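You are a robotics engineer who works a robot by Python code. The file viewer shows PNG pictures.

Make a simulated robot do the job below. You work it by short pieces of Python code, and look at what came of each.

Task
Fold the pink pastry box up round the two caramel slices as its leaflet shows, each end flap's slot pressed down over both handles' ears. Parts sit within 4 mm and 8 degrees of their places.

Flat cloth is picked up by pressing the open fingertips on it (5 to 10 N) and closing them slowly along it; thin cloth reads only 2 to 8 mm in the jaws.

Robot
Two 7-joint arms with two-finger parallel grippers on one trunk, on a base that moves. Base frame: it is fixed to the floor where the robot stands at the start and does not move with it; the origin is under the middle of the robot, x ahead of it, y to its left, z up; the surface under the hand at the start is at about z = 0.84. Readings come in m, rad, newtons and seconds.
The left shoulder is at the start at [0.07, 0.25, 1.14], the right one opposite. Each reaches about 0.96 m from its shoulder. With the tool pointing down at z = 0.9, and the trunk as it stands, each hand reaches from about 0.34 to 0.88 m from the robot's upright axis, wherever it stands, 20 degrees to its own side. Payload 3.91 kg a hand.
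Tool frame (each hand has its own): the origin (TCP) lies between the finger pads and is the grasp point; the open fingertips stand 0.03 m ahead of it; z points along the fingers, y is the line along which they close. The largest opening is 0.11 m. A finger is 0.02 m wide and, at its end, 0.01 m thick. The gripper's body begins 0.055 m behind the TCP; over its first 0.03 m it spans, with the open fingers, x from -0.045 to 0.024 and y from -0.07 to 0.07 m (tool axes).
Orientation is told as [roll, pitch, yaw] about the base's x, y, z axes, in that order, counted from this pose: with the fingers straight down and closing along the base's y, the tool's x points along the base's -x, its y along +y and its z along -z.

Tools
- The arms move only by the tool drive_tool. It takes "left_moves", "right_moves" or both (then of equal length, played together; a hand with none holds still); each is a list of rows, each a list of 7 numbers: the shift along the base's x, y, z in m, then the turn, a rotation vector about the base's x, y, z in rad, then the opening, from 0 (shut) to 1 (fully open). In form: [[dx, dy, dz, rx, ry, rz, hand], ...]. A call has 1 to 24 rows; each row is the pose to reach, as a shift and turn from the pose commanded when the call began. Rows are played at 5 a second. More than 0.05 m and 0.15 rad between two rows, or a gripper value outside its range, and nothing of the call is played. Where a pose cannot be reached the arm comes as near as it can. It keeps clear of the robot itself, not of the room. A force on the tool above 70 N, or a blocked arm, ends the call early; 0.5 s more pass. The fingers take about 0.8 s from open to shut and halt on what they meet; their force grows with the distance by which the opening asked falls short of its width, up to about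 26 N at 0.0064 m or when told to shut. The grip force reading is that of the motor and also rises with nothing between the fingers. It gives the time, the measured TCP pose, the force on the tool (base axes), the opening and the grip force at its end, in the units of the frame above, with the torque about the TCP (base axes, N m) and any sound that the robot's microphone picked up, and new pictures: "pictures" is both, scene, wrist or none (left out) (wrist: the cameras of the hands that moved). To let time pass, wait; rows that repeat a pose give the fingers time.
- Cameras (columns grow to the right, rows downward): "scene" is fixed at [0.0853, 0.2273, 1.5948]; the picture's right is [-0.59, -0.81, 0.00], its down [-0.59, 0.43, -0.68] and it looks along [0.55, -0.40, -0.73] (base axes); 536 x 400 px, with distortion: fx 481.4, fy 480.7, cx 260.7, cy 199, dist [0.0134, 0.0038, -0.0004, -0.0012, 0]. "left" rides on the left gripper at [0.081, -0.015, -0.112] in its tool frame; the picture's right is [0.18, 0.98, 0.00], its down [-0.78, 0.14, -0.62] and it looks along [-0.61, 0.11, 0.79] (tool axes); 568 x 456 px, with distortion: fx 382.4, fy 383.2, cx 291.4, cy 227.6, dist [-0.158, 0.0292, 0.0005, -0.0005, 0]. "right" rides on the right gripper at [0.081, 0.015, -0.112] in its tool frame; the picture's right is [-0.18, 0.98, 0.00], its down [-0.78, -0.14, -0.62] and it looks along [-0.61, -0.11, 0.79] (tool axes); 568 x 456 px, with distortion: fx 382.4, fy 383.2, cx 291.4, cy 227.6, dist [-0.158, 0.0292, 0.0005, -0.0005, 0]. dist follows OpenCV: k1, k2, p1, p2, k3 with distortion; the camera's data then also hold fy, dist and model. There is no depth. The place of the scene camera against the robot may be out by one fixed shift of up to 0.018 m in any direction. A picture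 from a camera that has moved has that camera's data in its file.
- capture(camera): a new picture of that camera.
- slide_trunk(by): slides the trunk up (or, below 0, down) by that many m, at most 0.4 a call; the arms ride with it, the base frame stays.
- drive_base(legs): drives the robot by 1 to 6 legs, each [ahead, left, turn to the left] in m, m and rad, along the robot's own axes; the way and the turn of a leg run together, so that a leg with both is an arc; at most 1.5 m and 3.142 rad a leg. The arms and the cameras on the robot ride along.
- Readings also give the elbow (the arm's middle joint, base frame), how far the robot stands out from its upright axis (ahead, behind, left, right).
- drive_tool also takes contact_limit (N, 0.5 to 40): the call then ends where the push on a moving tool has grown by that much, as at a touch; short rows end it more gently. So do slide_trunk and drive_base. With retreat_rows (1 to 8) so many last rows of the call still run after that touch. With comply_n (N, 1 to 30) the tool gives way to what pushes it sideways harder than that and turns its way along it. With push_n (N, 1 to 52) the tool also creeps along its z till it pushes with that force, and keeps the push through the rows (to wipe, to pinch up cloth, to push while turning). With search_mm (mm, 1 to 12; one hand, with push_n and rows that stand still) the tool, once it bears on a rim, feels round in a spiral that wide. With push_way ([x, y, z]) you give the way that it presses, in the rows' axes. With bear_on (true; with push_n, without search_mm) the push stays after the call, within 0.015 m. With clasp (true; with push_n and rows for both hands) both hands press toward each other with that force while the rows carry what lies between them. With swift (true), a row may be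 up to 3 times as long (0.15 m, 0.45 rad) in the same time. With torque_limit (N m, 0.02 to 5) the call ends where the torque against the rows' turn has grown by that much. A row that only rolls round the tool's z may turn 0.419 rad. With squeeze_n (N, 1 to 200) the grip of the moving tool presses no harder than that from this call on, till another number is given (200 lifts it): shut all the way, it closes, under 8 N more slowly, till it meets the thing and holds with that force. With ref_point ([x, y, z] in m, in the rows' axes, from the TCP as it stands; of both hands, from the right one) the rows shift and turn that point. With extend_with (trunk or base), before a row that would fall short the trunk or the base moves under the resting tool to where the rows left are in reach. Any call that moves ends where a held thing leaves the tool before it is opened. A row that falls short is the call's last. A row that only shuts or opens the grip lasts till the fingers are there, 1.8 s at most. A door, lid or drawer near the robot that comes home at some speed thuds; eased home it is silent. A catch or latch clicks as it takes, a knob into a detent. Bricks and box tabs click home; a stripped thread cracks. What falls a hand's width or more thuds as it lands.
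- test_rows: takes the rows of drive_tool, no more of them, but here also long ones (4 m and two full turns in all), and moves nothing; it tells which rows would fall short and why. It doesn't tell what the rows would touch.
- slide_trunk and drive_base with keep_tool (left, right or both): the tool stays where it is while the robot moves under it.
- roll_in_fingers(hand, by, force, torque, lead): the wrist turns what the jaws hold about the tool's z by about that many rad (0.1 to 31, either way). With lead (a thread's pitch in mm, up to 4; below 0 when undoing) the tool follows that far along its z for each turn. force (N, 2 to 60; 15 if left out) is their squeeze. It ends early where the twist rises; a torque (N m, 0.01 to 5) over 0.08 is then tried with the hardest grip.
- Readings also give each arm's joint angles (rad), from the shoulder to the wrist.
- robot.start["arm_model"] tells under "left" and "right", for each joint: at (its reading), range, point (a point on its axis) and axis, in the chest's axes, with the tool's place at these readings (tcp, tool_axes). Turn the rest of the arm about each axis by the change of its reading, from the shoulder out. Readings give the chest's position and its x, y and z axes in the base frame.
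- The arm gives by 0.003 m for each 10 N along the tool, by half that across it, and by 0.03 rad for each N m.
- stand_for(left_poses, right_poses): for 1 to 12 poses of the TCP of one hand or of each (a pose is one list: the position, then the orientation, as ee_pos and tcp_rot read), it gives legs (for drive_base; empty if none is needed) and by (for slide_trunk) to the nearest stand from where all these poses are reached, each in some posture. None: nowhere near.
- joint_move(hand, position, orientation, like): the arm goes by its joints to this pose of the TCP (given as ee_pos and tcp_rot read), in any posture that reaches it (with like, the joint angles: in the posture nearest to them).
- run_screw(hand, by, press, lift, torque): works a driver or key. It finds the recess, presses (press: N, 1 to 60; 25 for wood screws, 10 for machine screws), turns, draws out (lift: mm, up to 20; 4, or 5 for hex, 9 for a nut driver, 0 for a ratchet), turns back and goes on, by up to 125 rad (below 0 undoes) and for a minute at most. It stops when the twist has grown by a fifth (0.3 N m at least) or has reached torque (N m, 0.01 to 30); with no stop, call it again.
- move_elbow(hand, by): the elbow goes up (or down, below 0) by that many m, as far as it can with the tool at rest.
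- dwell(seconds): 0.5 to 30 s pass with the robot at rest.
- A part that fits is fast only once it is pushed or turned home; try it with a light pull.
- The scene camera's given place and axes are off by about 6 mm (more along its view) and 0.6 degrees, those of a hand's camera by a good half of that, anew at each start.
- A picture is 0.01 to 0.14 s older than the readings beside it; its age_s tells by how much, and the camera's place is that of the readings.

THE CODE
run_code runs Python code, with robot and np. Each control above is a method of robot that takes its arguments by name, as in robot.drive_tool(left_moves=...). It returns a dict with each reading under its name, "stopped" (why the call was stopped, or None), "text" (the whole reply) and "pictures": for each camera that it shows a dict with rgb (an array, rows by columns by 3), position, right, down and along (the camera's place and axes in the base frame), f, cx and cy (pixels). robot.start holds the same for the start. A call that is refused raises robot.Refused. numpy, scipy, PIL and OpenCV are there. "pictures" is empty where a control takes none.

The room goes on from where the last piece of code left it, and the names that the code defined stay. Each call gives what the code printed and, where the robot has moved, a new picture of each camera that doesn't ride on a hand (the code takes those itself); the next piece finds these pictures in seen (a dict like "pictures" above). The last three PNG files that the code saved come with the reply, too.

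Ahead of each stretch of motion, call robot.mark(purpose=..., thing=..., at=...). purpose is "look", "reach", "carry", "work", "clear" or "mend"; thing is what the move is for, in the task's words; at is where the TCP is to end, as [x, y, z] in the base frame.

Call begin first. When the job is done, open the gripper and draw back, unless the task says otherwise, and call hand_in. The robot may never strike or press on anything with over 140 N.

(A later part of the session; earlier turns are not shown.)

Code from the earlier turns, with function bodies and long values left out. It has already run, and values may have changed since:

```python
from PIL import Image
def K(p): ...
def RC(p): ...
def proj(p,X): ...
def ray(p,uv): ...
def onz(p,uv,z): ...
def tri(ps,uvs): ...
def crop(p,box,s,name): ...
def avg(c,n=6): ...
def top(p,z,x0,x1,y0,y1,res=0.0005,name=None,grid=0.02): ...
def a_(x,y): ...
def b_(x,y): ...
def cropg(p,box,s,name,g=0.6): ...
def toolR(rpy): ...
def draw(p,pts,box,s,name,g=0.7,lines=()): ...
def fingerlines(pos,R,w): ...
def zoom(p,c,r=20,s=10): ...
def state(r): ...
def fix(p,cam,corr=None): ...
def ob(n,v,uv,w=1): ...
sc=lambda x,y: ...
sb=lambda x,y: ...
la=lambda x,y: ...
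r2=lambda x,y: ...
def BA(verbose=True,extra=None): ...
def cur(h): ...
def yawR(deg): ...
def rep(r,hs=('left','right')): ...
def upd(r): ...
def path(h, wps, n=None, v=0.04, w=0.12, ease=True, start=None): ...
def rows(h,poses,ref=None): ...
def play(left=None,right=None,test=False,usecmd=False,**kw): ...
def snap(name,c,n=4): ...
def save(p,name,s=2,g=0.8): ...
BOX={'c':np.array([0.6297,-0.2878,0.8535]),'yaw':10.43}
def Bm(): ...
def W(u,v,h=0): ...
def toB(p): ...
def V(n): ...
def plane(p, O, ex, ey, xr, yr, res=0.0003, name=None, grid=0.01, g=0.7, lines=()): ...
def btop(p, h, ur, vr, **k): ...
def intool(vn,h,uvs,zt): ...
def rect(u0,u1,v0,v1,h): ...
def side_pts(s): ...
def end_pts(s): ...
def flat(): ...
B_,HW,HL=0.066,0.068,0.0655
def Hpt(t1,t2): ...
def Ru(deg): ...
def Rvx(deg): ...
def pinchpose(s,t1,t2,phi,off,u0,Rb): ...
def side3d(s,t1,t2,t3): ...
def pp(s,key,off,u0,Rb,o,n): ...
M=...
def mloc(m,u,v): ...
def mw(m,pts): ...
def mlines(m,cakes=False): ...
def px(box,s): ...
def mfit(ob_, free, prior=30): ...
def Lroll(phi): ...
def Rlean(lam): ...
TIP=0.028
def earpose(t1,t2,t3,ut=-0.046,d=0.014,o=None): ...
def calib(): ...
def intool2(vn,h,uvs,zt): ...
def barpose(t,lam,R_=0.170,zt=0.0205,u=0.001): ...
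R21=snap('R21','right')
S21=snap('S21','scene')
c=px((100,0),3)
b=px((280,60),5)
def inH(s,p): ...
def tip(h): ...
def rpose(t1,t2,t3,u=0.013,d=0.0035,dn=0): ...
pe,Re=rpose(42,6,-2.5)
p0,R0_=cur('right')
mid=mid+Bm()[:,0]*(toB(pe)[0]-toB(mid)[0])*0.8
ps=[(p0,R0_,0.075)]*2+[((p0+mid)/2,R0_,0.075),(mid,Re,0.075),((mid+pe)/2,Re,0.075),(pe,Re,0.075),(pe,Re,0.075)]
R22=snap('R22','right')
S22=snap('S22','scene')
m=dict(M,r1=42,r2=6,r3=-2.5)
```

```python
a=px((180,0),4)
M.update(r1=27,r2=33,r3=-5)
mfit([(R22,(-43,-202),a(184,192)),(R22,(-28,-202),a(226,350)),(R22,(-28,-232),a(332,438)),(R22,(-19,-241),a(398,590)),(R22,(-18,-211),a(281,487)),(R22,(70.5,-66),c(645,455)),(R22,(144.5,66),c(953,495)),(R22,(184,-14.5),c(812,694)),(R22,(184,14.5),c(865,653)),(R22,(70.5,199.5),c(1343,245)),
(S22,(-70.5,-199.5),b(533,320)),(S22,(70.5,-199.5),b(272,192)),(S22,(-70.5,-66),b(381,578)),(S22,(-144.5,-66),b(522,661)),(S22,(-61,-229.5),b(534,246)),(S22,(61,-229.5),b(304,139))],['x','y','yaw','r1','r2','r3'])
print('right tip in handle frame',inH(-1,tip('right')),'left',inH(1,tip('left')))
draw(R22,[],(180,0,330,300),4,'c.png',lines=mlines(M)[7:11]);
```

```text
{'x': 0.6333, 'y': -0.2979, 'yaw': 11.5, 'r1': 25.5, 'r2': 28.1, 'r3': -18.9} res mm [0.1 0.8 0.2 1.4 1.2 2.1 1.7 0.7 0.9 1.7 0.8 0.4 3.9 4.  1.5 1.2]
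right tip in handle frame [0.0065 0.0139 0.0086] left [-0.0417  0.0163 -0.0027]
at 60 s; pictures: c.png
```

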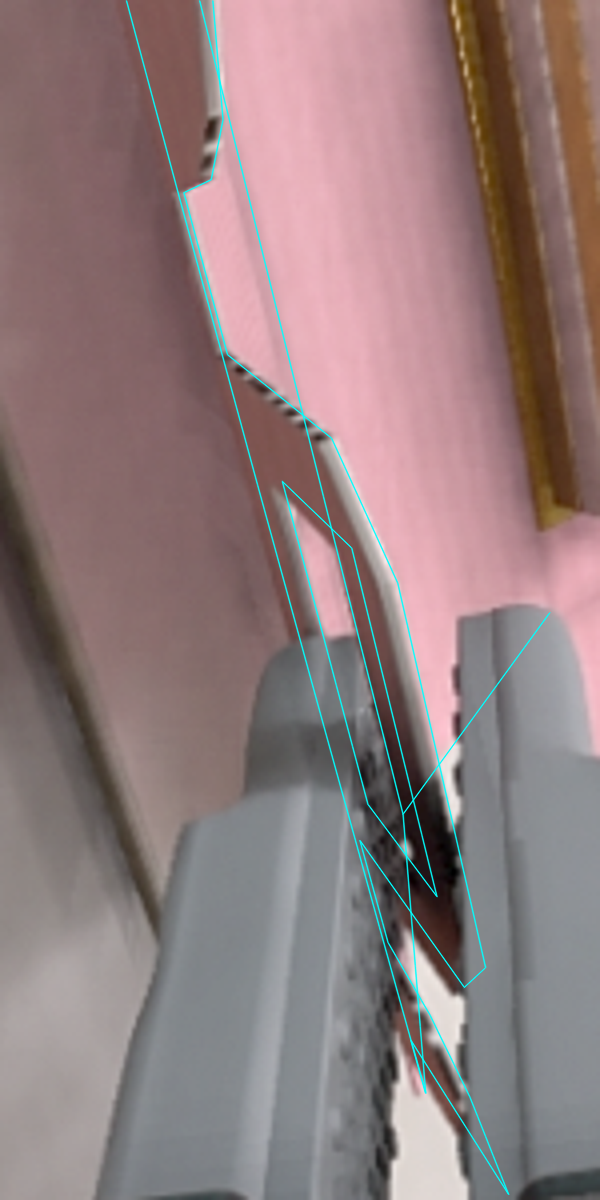

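```python
robot.mark(purpose='mend',thing='grip on the right handle (fingertip caught in its hole)',at=[float(x) for x in rpose(55,15,0,u=0.02)[0]])
def tpose(ch,s,w,d,u,R_=0.173):
    T=np.array([B_+R_*np.cos(np.radians(ch)),R_*np.sin(np.radians(ch))]); a=np.radians(s)
    q=T+np.array([-np.sin(a),np.cos(a)])*w/2+np.array([np.cos(a),np.sin(a)])*(TIP-d)
    return W(u,-q[0],q[1]),Rlean(90-s),w/0.11
BOX['yaw']=M['yaw']=11.0
print(toB(cur('right')[0]),toB(tpose(45,50,0.0074,0.030,0.007,R_=0.166)[0]))
ps=[tpose(45,53,.010,.028,.006,0.169),tpose(45,59,.014,.025,.005,0.172),tpose(45,66,.016,.024,.005),tpose(45,73,.016,.024,.005),tpose(45,74,.016,.024,.005)]
r=play(right=ps,contact_limit=6)
R23=snap('R23','right'); S23=snap('S23','scene')
draw(R23,[],(150,0,400,300),4,'a.png');draw(S23,[],(320,70,400,160),10,'b.png',lines=[]);
```

```text
[ 0.00781541 -0.18021581  0.1192    ] [ 0.007      -0.17925979  0.11822595]
t 61.5 stopped: None
  right pos [0.674, -0.4743, 0.9812] rot [15.9 -0.3 11.1] F [-0.6, -1.0, 0.1] T [0.03, 0.02, 0.03] w 0.0153 gf 0.1
at 61 s; pictures: scene, a.png, b.png
```

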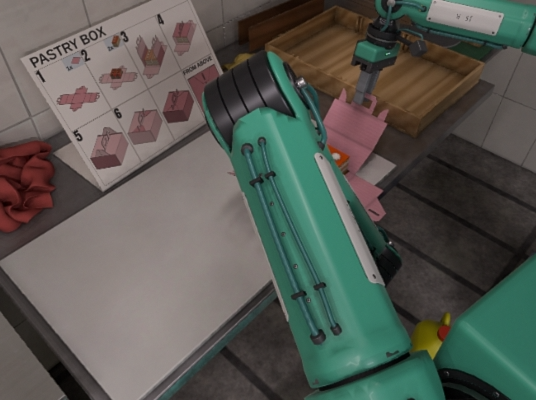

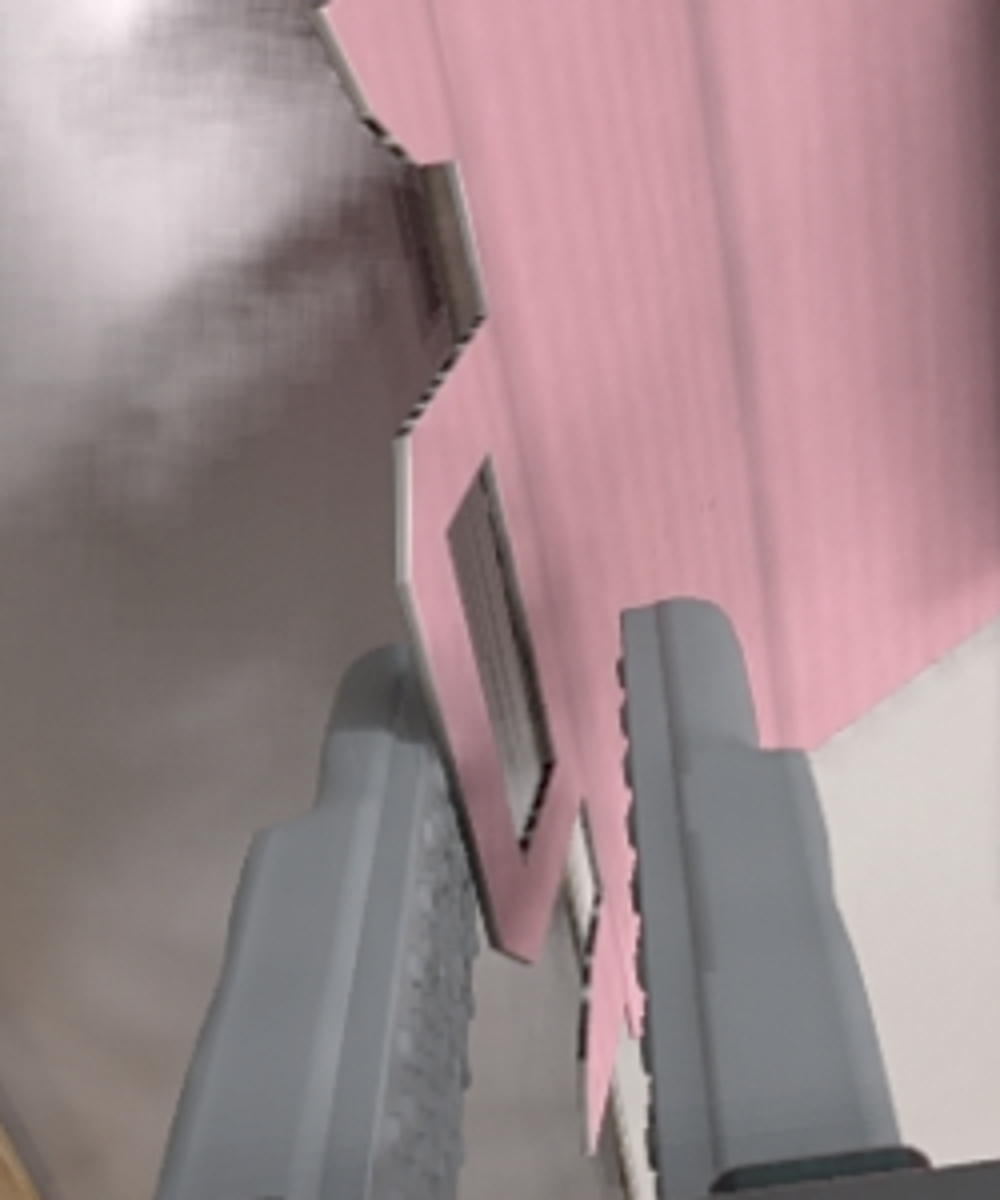

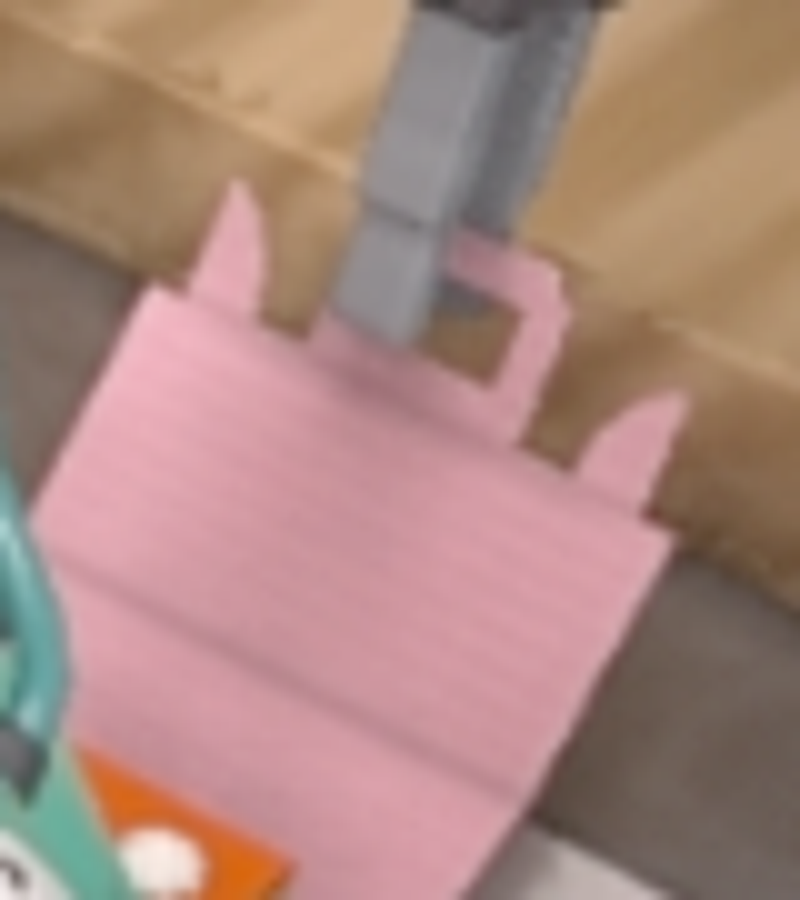

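```python
a=px((150,0),4); b=px((320,70),10)
M.update(r1=38,r2=12,r3=-3)
mfit([(R23,(-43,-202),a(456,163)),(R23,(-28,-202),a(486,315)),(R23,(-28,-232),a(408,437)),(R23,(-19,-241),a(408,582)),(R23,(-18,-211),a(489,455)),(R23,(-18,-230),a(447,533)),(R23,(18,-211),a(555,763)),(R23,(18,-230),a(525,852)),(R23,(19,-241),a(497,945)),(R23,(61,-229.5),a(593,1153)),(R23,(70.5,-134),a(806,751)),
(S23,(-70.5,-199.5),b(674,540)),(S23,(70.5,-199.5),b(148,286)),(S23,(-61,-229.5),b(693,392)),(S23,(61,-229.5),b(237,175))],['x','y','yaw','r1','r2','r3'])
print('right tip in handle frame',inH(-1,tip('right')),'left',inH(1,tip('left')))
T=toB(mw(M,[(0,-.241)])[0]); print(T,np.hypot(-T[1]-B_,T[2]),np.degrees(np.arctan2(T[2],-T[1]-B_)), (mw(M,[(0,-.241)])[0]-cur('right')[0])@cur('right')[1])
draw(R23,[],(150,0,568,300),3,'a.png',lines=mlines(M));
```

```text
{'x': 0.6306, 'y': -0.2967, 'yaw': 11.8, 'r1': 28.0, 'r2': 19.6, 'r3': -15.6} res mm [0.2 0.7 0.4 0.6 1.3 1.1 1.2 2.  1.1 0.9 2.8 0.5 1.  0.7 1.3]
right tip in handle frame [0.0065 0.0195 0.0044] left [-0.0383  0.0151 -0.0018]
[ 3.03517088e-17 -1.88803430e-01  1.17430979e-01] 0.16991385278327673 43.71888692819325 [ 0.00625931 -0.0084892   0.00718394]
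at 61 s; pictures: a.png
```

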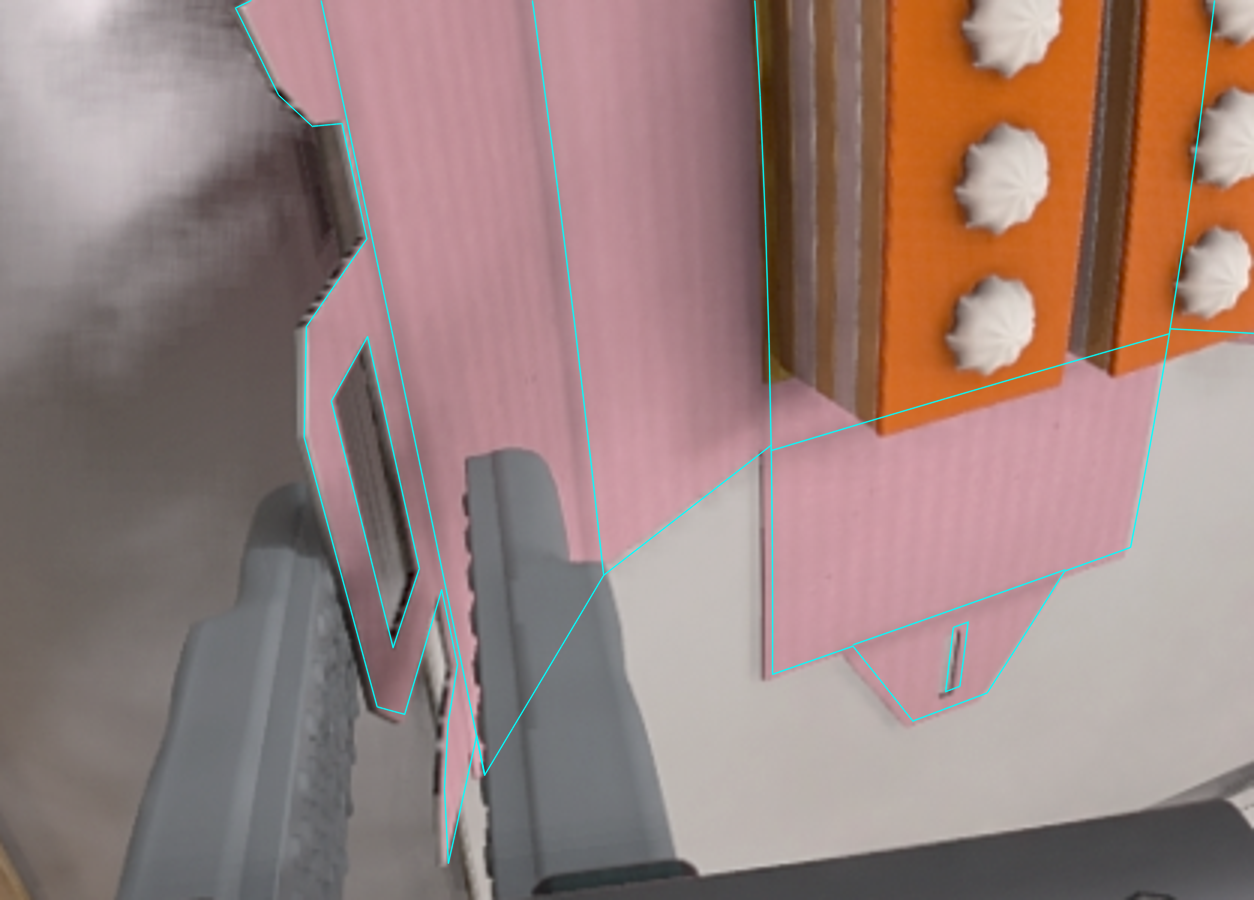

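```python
BOX['yaw']=M['yaw']=11.5
kw=dict(R_=0.170)
pe,Re=rpose(28.3,19.6,-15.6,u=0.0185)
ps=[tpose(44,74,.016,.022,.011,**kw),tpose(44,74,.016,.025,.0175,**kw),tpose(44,73,.016,.032,.0185,**kw),tpose(44,72,.016,.038,.0185,**kw),tpose(44,67,.010,.038,.0185,**kw)]
print(toB(ps[-1][0]),toB(pe))
ps+=[(pe,Re,0.0)]*3
r=play(right=ps,squeeze_n=20)
R24=snap('R24','right'); S24=snap('S24','scene')
draw(R24,[],(150,0,568,300),3,'a.png',lines=mlines(M));draw(S24,[],(320,70,400,160),10,'b.png',lines=mlines(M)[7:11]);
```

```text
[ 0.0185     -0.17977793  0.11084053] [ 0.0185     -0.18384063  0.10902785]
t 63.1 stopped: None
  right pos [0.6858, -0.4741, 0.9636] rot [26.5 -0.2 11.5] F [-0.7, 0.6, 0.2] T [0.02, 0.05, -0.1] w 0.001 gf 25.6
at 63 s; pictures: scene, a.png, b.png
```

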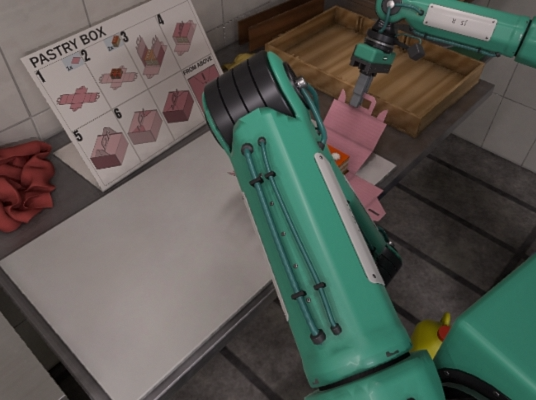

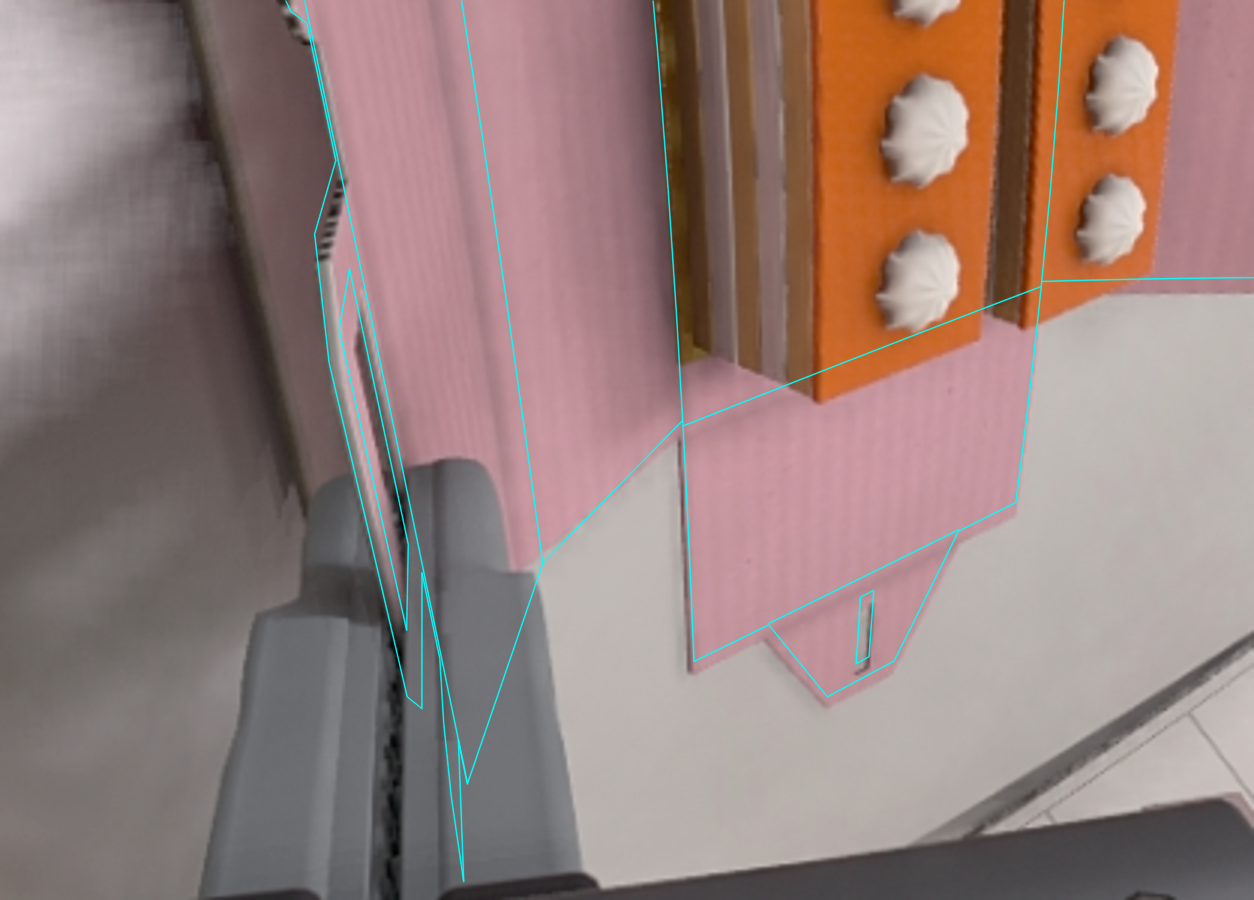

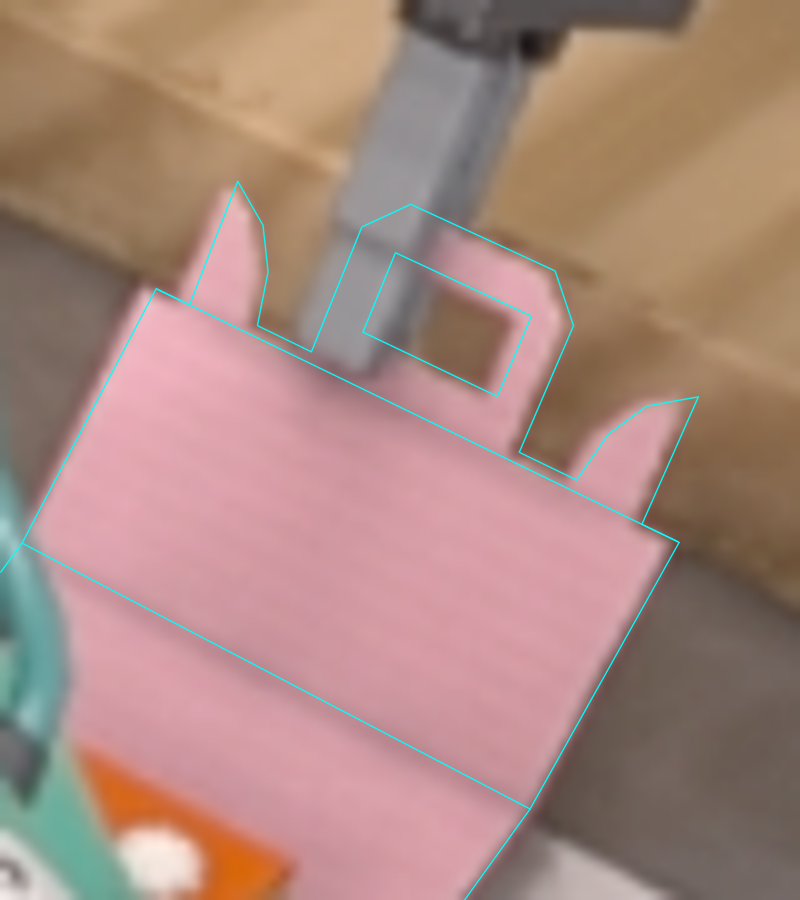

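```python
a=px((150,0),3)
mfit([(R24,(-43,-202),a(312,42)),(R24,(-28,-202),a(346,178)),(R24,(-28,-232),a(329,262)),(R24,(70.5,-66),a(680,425)),(R24,(144.5,-66),a(692,672)),(R24,(144.5,66),a(1018,515)),(R24,(184,-14.5),a(828,707)),(R24,(184,14.5),a(892,672)),(R24,(70.5,-134),a(535,568)),
(S24,(-70.5,-199.5),b(668,540)),(S24,(70.5,-199.5),b(143,286)),(S24,(-61,-229.5),b(682,395)),(S24,(61,-229.5),b(228,183))],['x','y','yaw','r1','r2','r3'])
print('right tip in handle frame',inH(-1,tip('right')),'left',inH(1,tip('left')))
L24=snap('L24','left')
draw(R24,[],(150,0,568,300),3,'a.png',lines=mlines(M)); draw(L24,[],(0,0,568,300),2,'b.png',lines=mlines(M))
def handleT(s,t1,t2,t3):
    q=Hpt(t1,t2); return W(0,s*q[0],q[1]),Ru(s*(t1+t2-t3))
def carrier(h,s):
    k='l' if s>0 else 'r'; p0,R0_=cur(h); o0,Q0=handleT(s,M[k+'1'],M[k+'2'],M[k+'3'])
    def f(t1,t2,t3):
        o,Q=handleT(s,t1,t2,t3); D=Q@Q0.T; return o+D@(p0-o0),D@R0_
    return f
def keypath(f,key,n,o=0.0):
    key=np.array(key,float); d=np.r_[0,np.cumsum(np.linalg.norm(np.diff(key,axis=0)*[2,1,0.7],axis=1))]
    sp=np.ones(n); sp[0]=sp[-1]=0.4; t=np.cumsum(sp)/sp.sum()*d[-1]
    return [(*f(*[np.interp(x,d,key[:,k]) for k in range(3)]),o) for x in t]
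print({k:round(float(v),3) for k,v in M.items()})
```

```text
{'x': 0.6337, 'y': -0.2959, 'yaw': 11.3, 'r1': 26.2, 'r2': 23.1, 'r3': -14.6} res mm [1.2 0.8 1.4 1.6 0.6 1.4 0.9 0.8 1.  0.5 0.5 0.6 0.8]
right tip in handle frame [ 0.0162  0.0051 -0.0005] left [-0.0428  0.0147 -0.0016]
{'x': 0.634, 'y': -0.296, 'z': 0.855, 'yaw': 11.322, 'roll': 0.0, 'pitch': 0.0, 'l1': 39.482, 'l2': 2.554, 'l3': 5.075, 'r1': 26.228, 'r2': 23.068, 'r3': -14.611, 'n1': 0.0, 'n2': 0.0, 'f1': 0.0, 'f2': 0.0}
at 63 s; pictures: a.png, b.png
```

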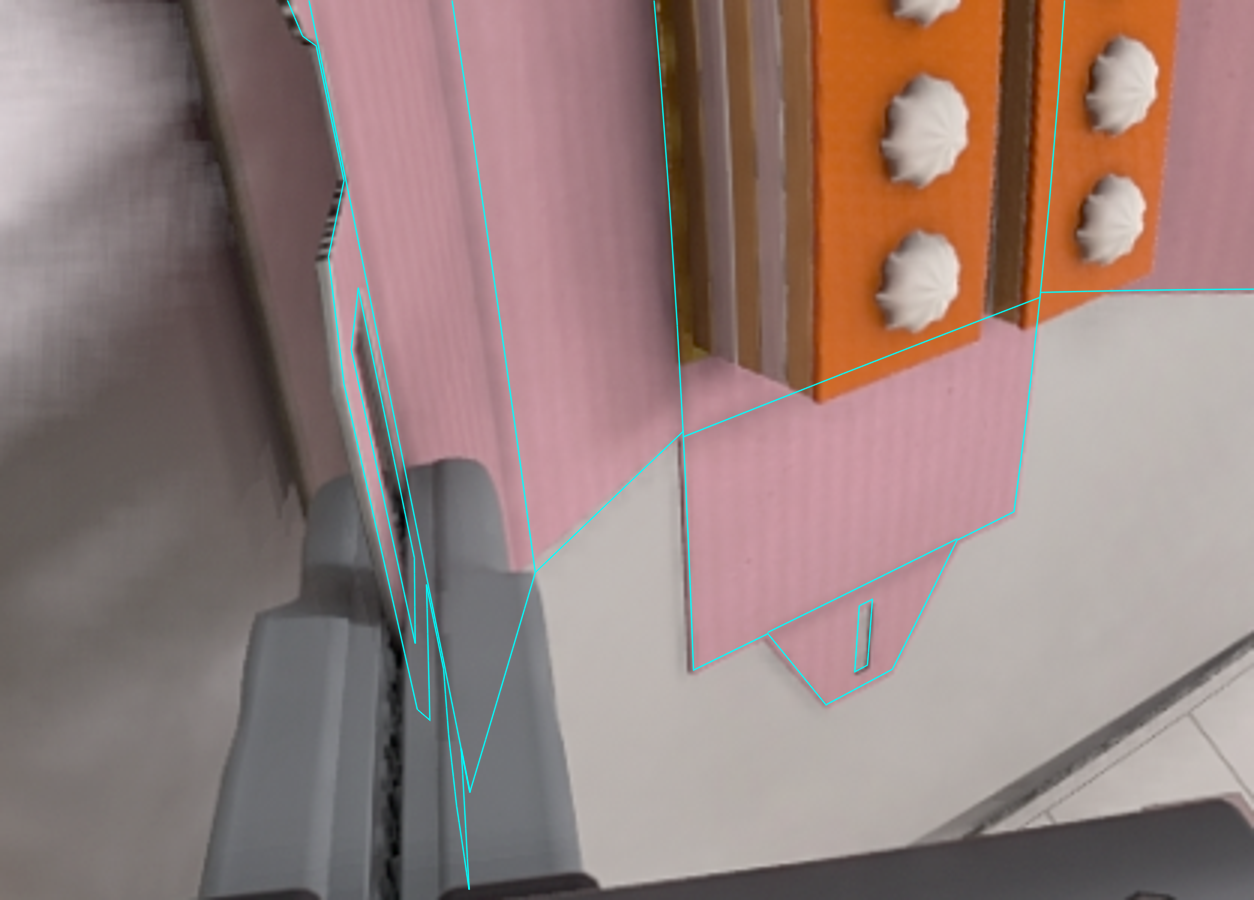

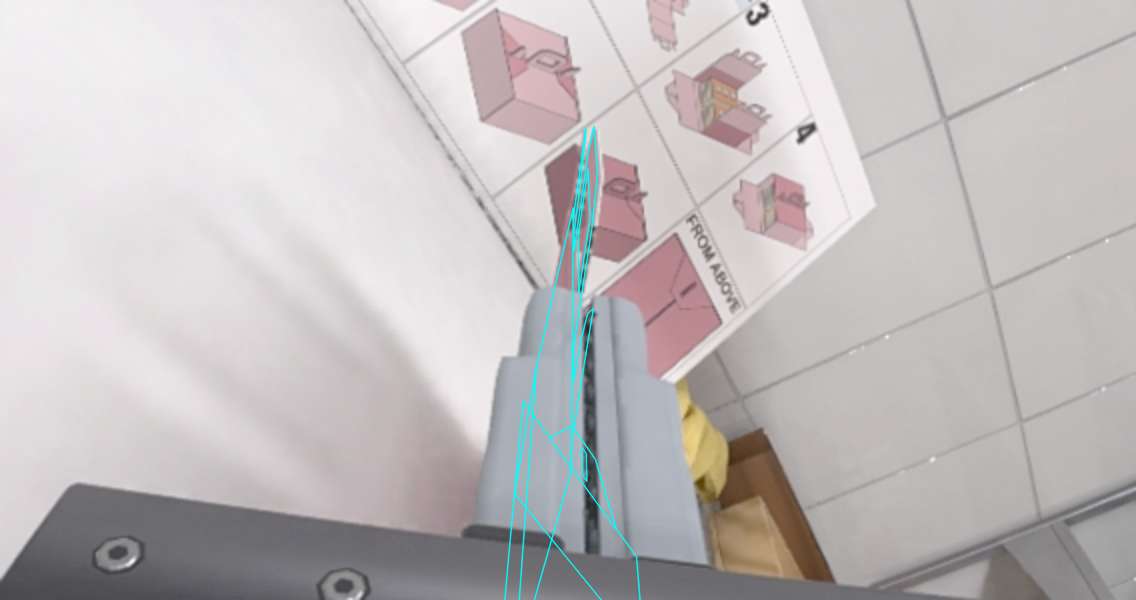

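```python
from scipy.optimize import brentq
def g(l1):
    M.update(l1=l1,l2=1.0,l3=l1+1-39.4); return inH(1,tip('left'))[2]
g(brentq(g,35,43,xtol=0.02)); print(M['l1'],M['l3'],inH(1,tip('left')))
fL=carrier('left',1); fR=carrier('right',-1)
kL=[(M['l1'],1,M['l3']),(60,16,2),(88,28,25)]; kR=[(M['r1'],M['r2'],M['r3']),(60,24,4),(88,28,26)]
play(left=keypath(fL,kL+[(88,60,58),(82,98,90)],22),right=keypath(fR,kR+[(88,60,58),(82,98,90)],22),test=True)
```

```text
39.3010752688172 0.9010752688172019 [-0.0428  0.0145 -0.    ]
every row is in reach
at 63 s; pictures: scene
```

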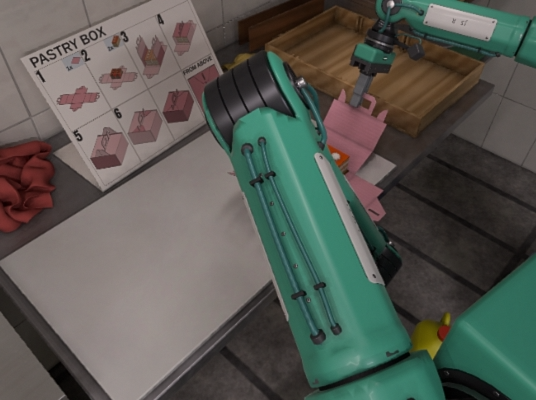

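```python
robot.mark(purpose='work',thing='long sides of the box: walls up',at=[float(x) for x in fR(88,28,26)[0]])
r=play(left=keypath(fL,kL,13),right=keypath(fR,kR,13))
print([l for l in r['text'].split('\n') if 'mean' in l or 'elbow' in l or 'joint' in l])
M.update(l1=88,l2=28,l3=25,r1=88,r2=28,r3=26)
L25=snap('L25','left'); R25=snap('R25','right'); S25=snap('S25','scene')
draw(R25,[],(0,0,568,300),2,'a.png',lines=mlines(M,True)); draw(L25,[],(0,0,568,300),2,'b.png',lines=mlines(M,True));
```

```text
t 66.2 stopped: None
  left pos [0.5542, -0.2736, 0.9961] rot [-64.4  88.9 126.5] F [-3.1, -0.3, 3.2] T [0.14, -0.24, 0.05] w 0.0004 gf 26.2
  right pos [0.6571, -0.3314, 1.0147] rot [ 0.5  0.1 11.5] F [3.4, 0.5, 1.9] T [-0.03, -0.01, -0.17] w 0.001 gf 25.9
['left_joint angles: [1.948, -0.339, -2.243, 1.785, 0.665, -1.89, -0.7]', 'left_elbow: [0.4183, -0.0583, 1.2654]', 'right_joint angles: [1.716, 0.579, -1.618, 1.496, -1.449, 1.606, -2.429]', 'right_elbow: [0.4129, -0.6117, 1.1915]', "left joints allow a turn about the tool's z of: [0.175, -3.84]", "right joints allow a turn about the tool's z of: [5.411, -0.524]"]
at 66 s; pictures: scene, a.png, b.png
```

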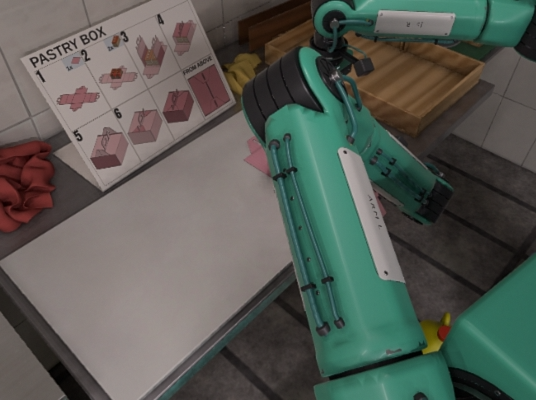

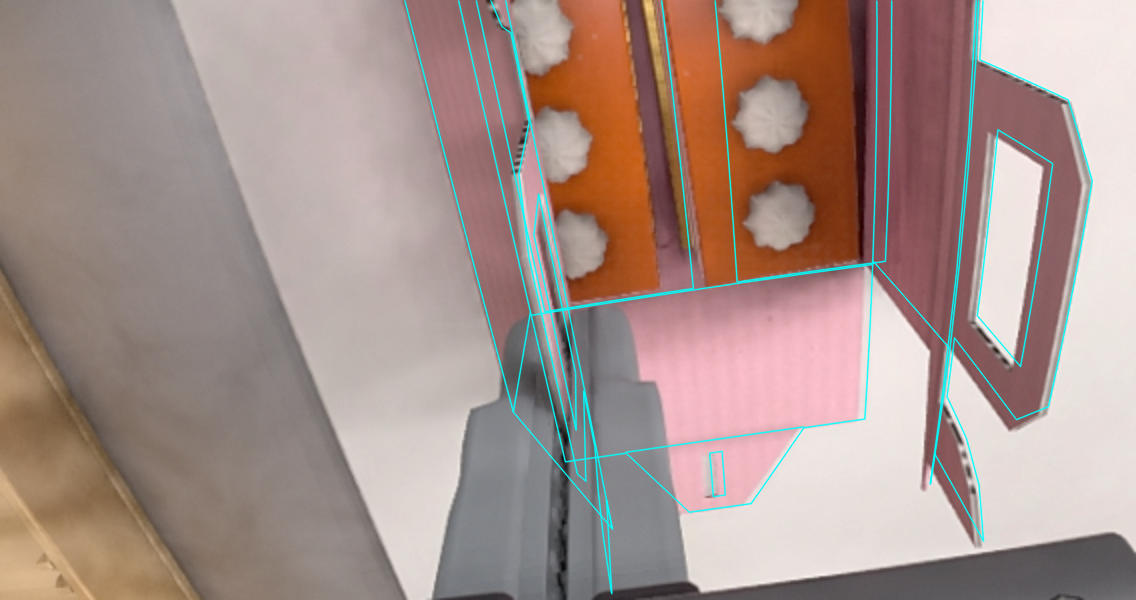

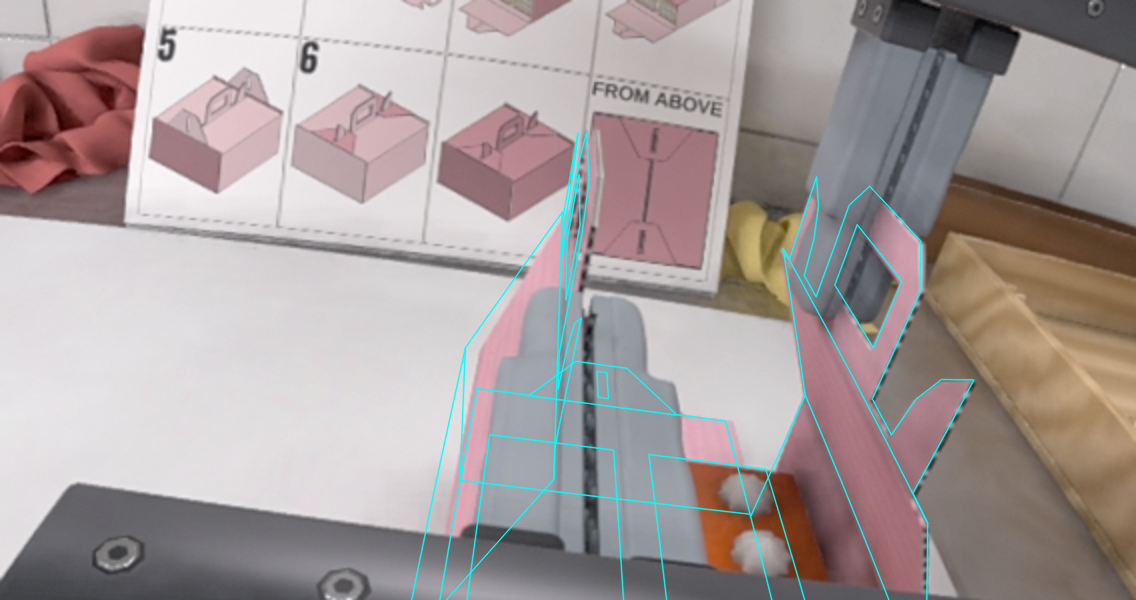

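```python
a=px((0,0),2)
print('R25',[toB(x).round(4) for x in onz(R25,[a(660,289),a(705,283),a(858,262)],0.898)], 'wall',[toB(x).round(4) for x in onz(R25,[a(861,420),a(688,513),a(750,504)],0.8545)])
print('L25',[toB(x).round(4) for x in onz(L25,[a(793,473)],0.898)],[toB(x).round(4) for x in onz(L25,[a(735,422)],0.8545)])
a3=px((150,0),3); c=px((100,0),3)
print('R24',[toB(x).round(4) for x in onz(R24,[a3(822,403),a3(978,338),a3(1027,328),a3(1150,273)],0.898)],[toB(x).round(4) for x in onz(R24,[a3(692,672),a3(1018,515)],0.8545)])
print('R23',[toB(x).round(4) for x in onz(R23,[a3(884,437),a3(1060,383),a3(1115,377)],0.898)],[toB(x).round(4) for x in onz(R23,[a3(766,680),a3(1128,556)],0.8545)])
print('R21',[toB(x).round(4) for x in onz(R21,[c(793,407),c(909,340),c(945,328),c(1035,275)],0.898)],[toB(x).round(4) for x in onz(R21,[c(700,659),c(950,489)],0.8545)])
save(R25,'a.png'); save(L25,'b.png'); draw(S25,[],(230,80,430,260),5,'c.png',lines=mlines(M,True));
```

```text
R25 [array([ 0.0488, -0.0174,  0.0435]), array([ 0.0491, -0.0031,  0.0435]), array([0.0494, 0.0462, 0.0435])] wall [array([0.145 , 0.0645, 0.    ]), array([ 0.1847, -0.015 ,  0.    ]), array([0.1845, 0.0142, 0.    ])]
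L25 [array([ 0.0496, -0.0667,  0.0435])] [array([ 0.1446, -0.0715,  0.    ])]
R24 [array([ 0.05  , -0.0616,  0.0435]), array([ 0.0494, -0.0139,  0.0435]), array([0.0518, 0.0035, 0.0435]), array([0.0501, 0.0515, 0.0435])] [array([ 0.1452, -0.0664,  0.    ]), array([0.1469, 0.0686, 0.    ])]
R23 [array([ 0.0477, -0.0629,  0.0435]), array([ 0.047 , -0.0154,  0.0435]), array([0.0495, 0.0014, 0.0435])] [array([ 0.1434, -0.067 ,  0.    ]), array([0.1443, 0.0668, 0.    ])]
R21 [array([ 0.0447, -0.0652,  0.0435]), array([ 0.045 , -0.0176,  0.0435]), array([ 0.0476, -0.001 ,  0.0435]), array([0.0476, 0.0458, 0.0435])] [array([ 0.14  , -0.0721,  0.    ]), array([0.1433, 0.0616, 0.    ])]
at 66 s; pictures: a.png, b.png, c.png
```

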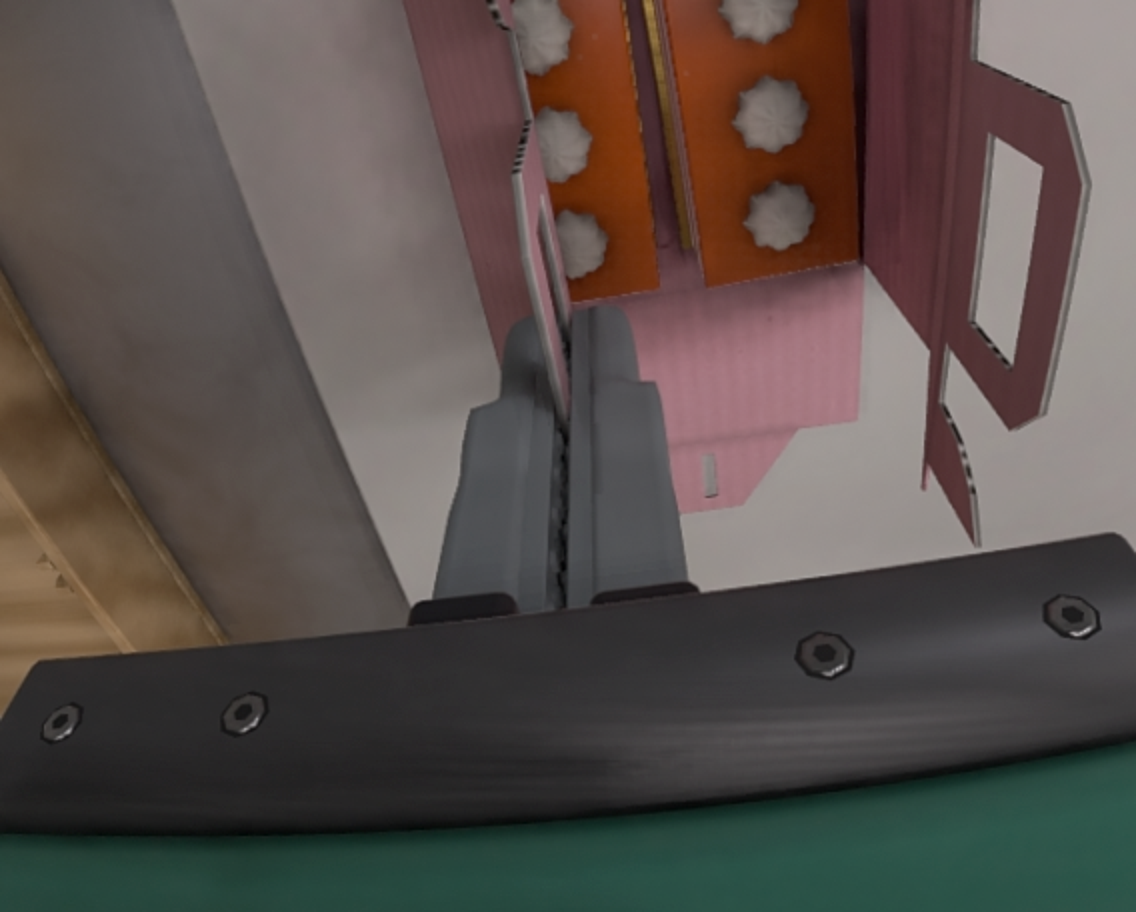

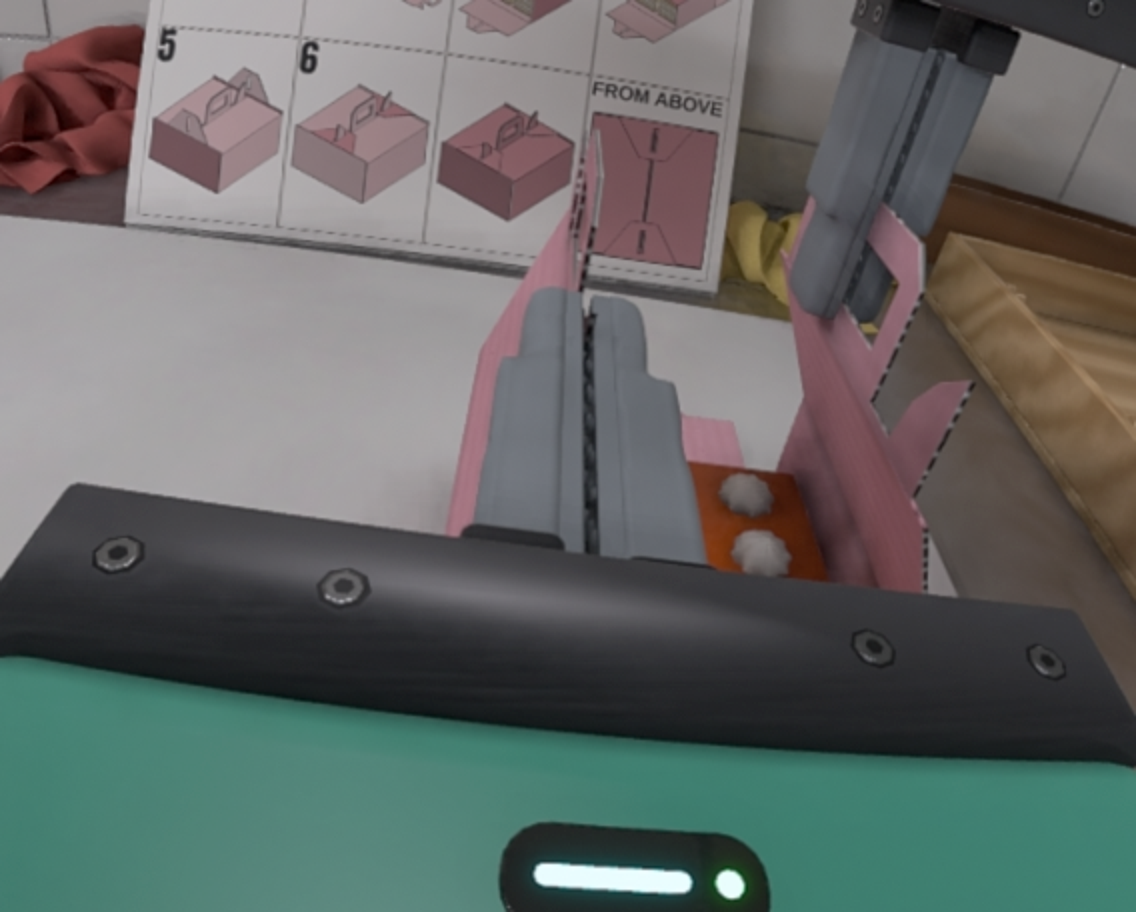

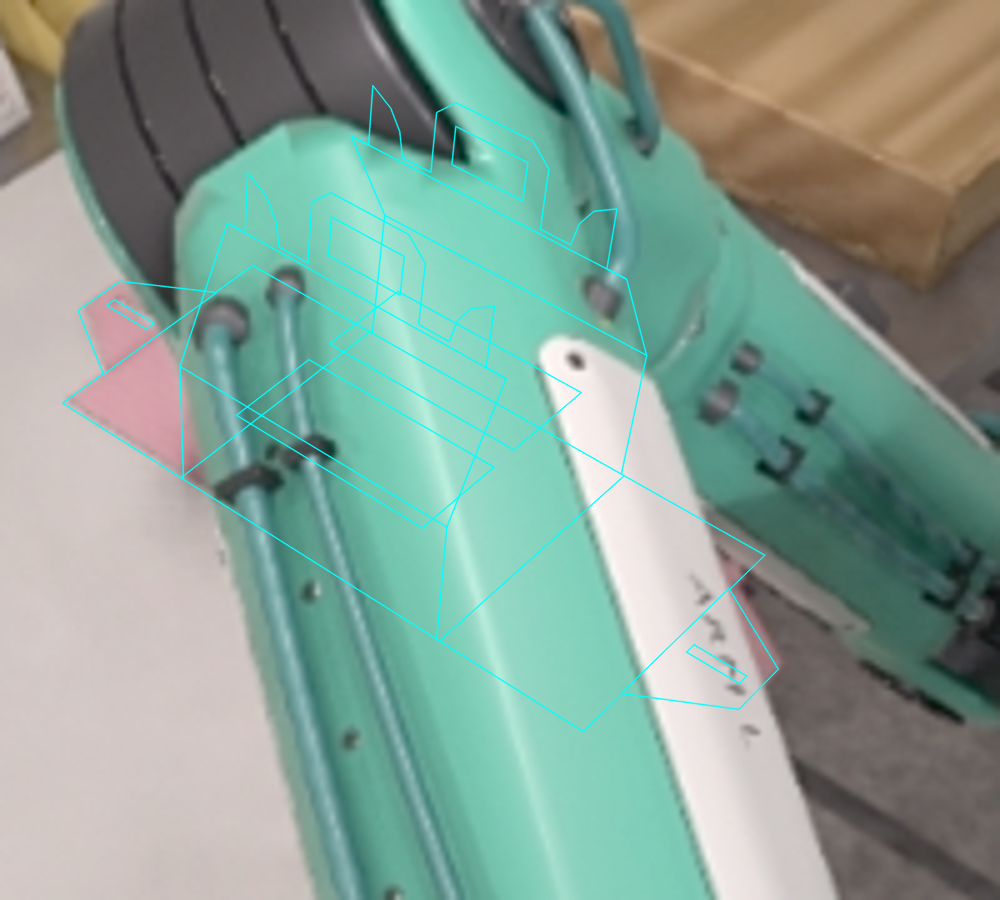

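```python
R25=snap('R25','right',10)
print(toB(R25['position']))
btop(R25,0.0,(-0.03,0.20),(-0.09,0.06),res=0.0002,name='a.png',g=0.5)
btop(R25,0.0435,(-0.04,0.08),(-0.09,0.06),res=0.0002,name='b.png',g=0.6)
draw(R25,[],(300,0,380,160),7,'c.png',g=0.45);
```

```text
[-0.05824767 -0.02672526  0.26593246]
at 66 s; pictures: a.png, b.png, c.png
```

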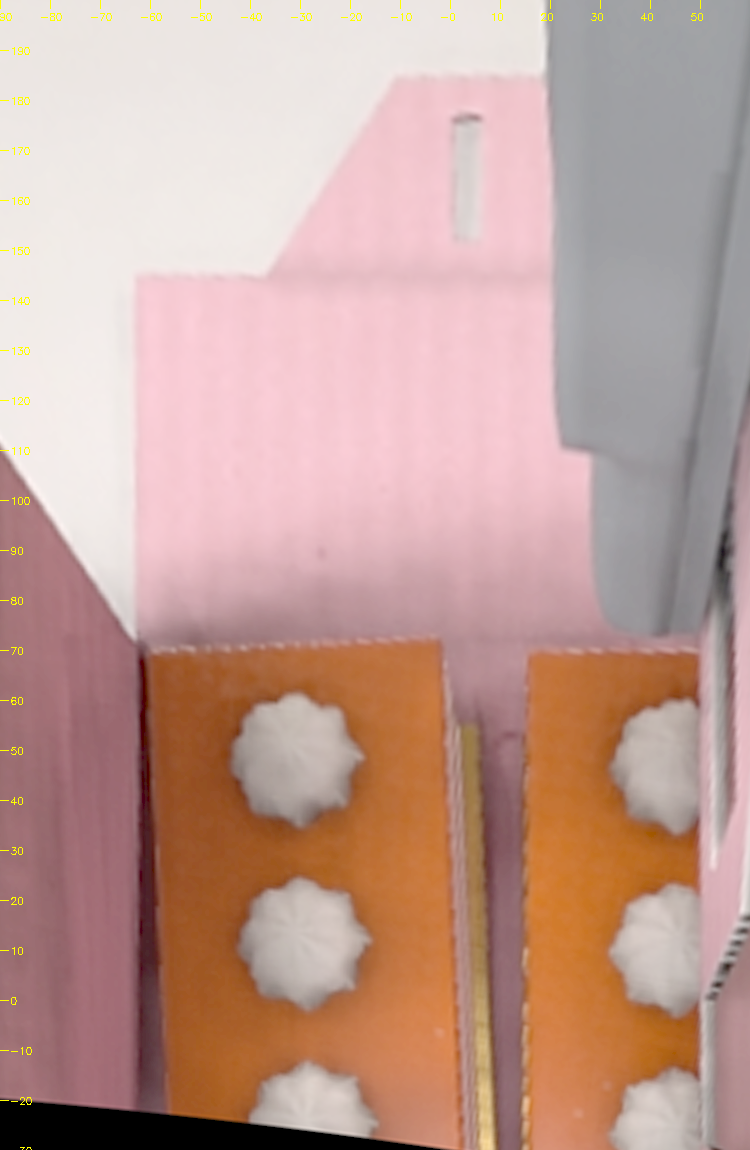

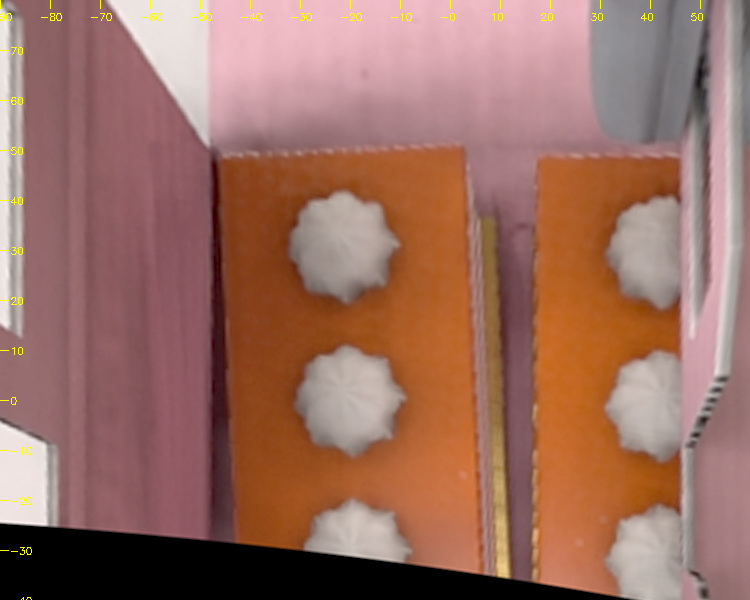

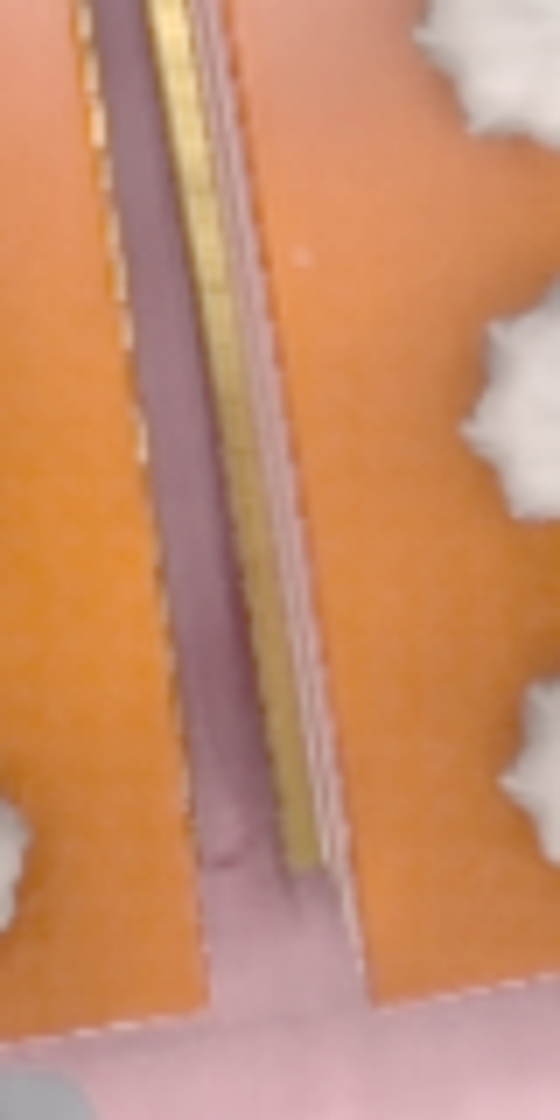

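```python
m0=dict(M,x=0.6315,y=-0.2990,yaw=10.45,l1=39.5,l2=0,l3=0,r1=0,r2=0,r3=0)
def cakel(m): 
    L=mlines(m,True); return [L[7],L[15],L[16]]
ims=[draw(V(v),[],(315,135,365,195),7,None,lines=cakel(m0)) for v in('S18','S19','S21','S22')]
ims2=[draw(V(v),[],(315,135,365,195),7,None,lines=cakel(m0)) for v in('S23','S24','S17','S16')]
Image.fromarray(np.vstack([np.hstack(ims),np.hstack(ims2)])).save('a.png')
Image.fromarray(np.hstack([draw(V(v),[],(260,190,345,290),7,None,lines=cakel(m0)) for v in('L19','L20')])).save('b.png')
draw(V('L18'),[],(180,0,400,220),5,'c.png',lines=cakel(m0));
```

```text
at 66 s; pictures: a.png, b.png, c.png
```

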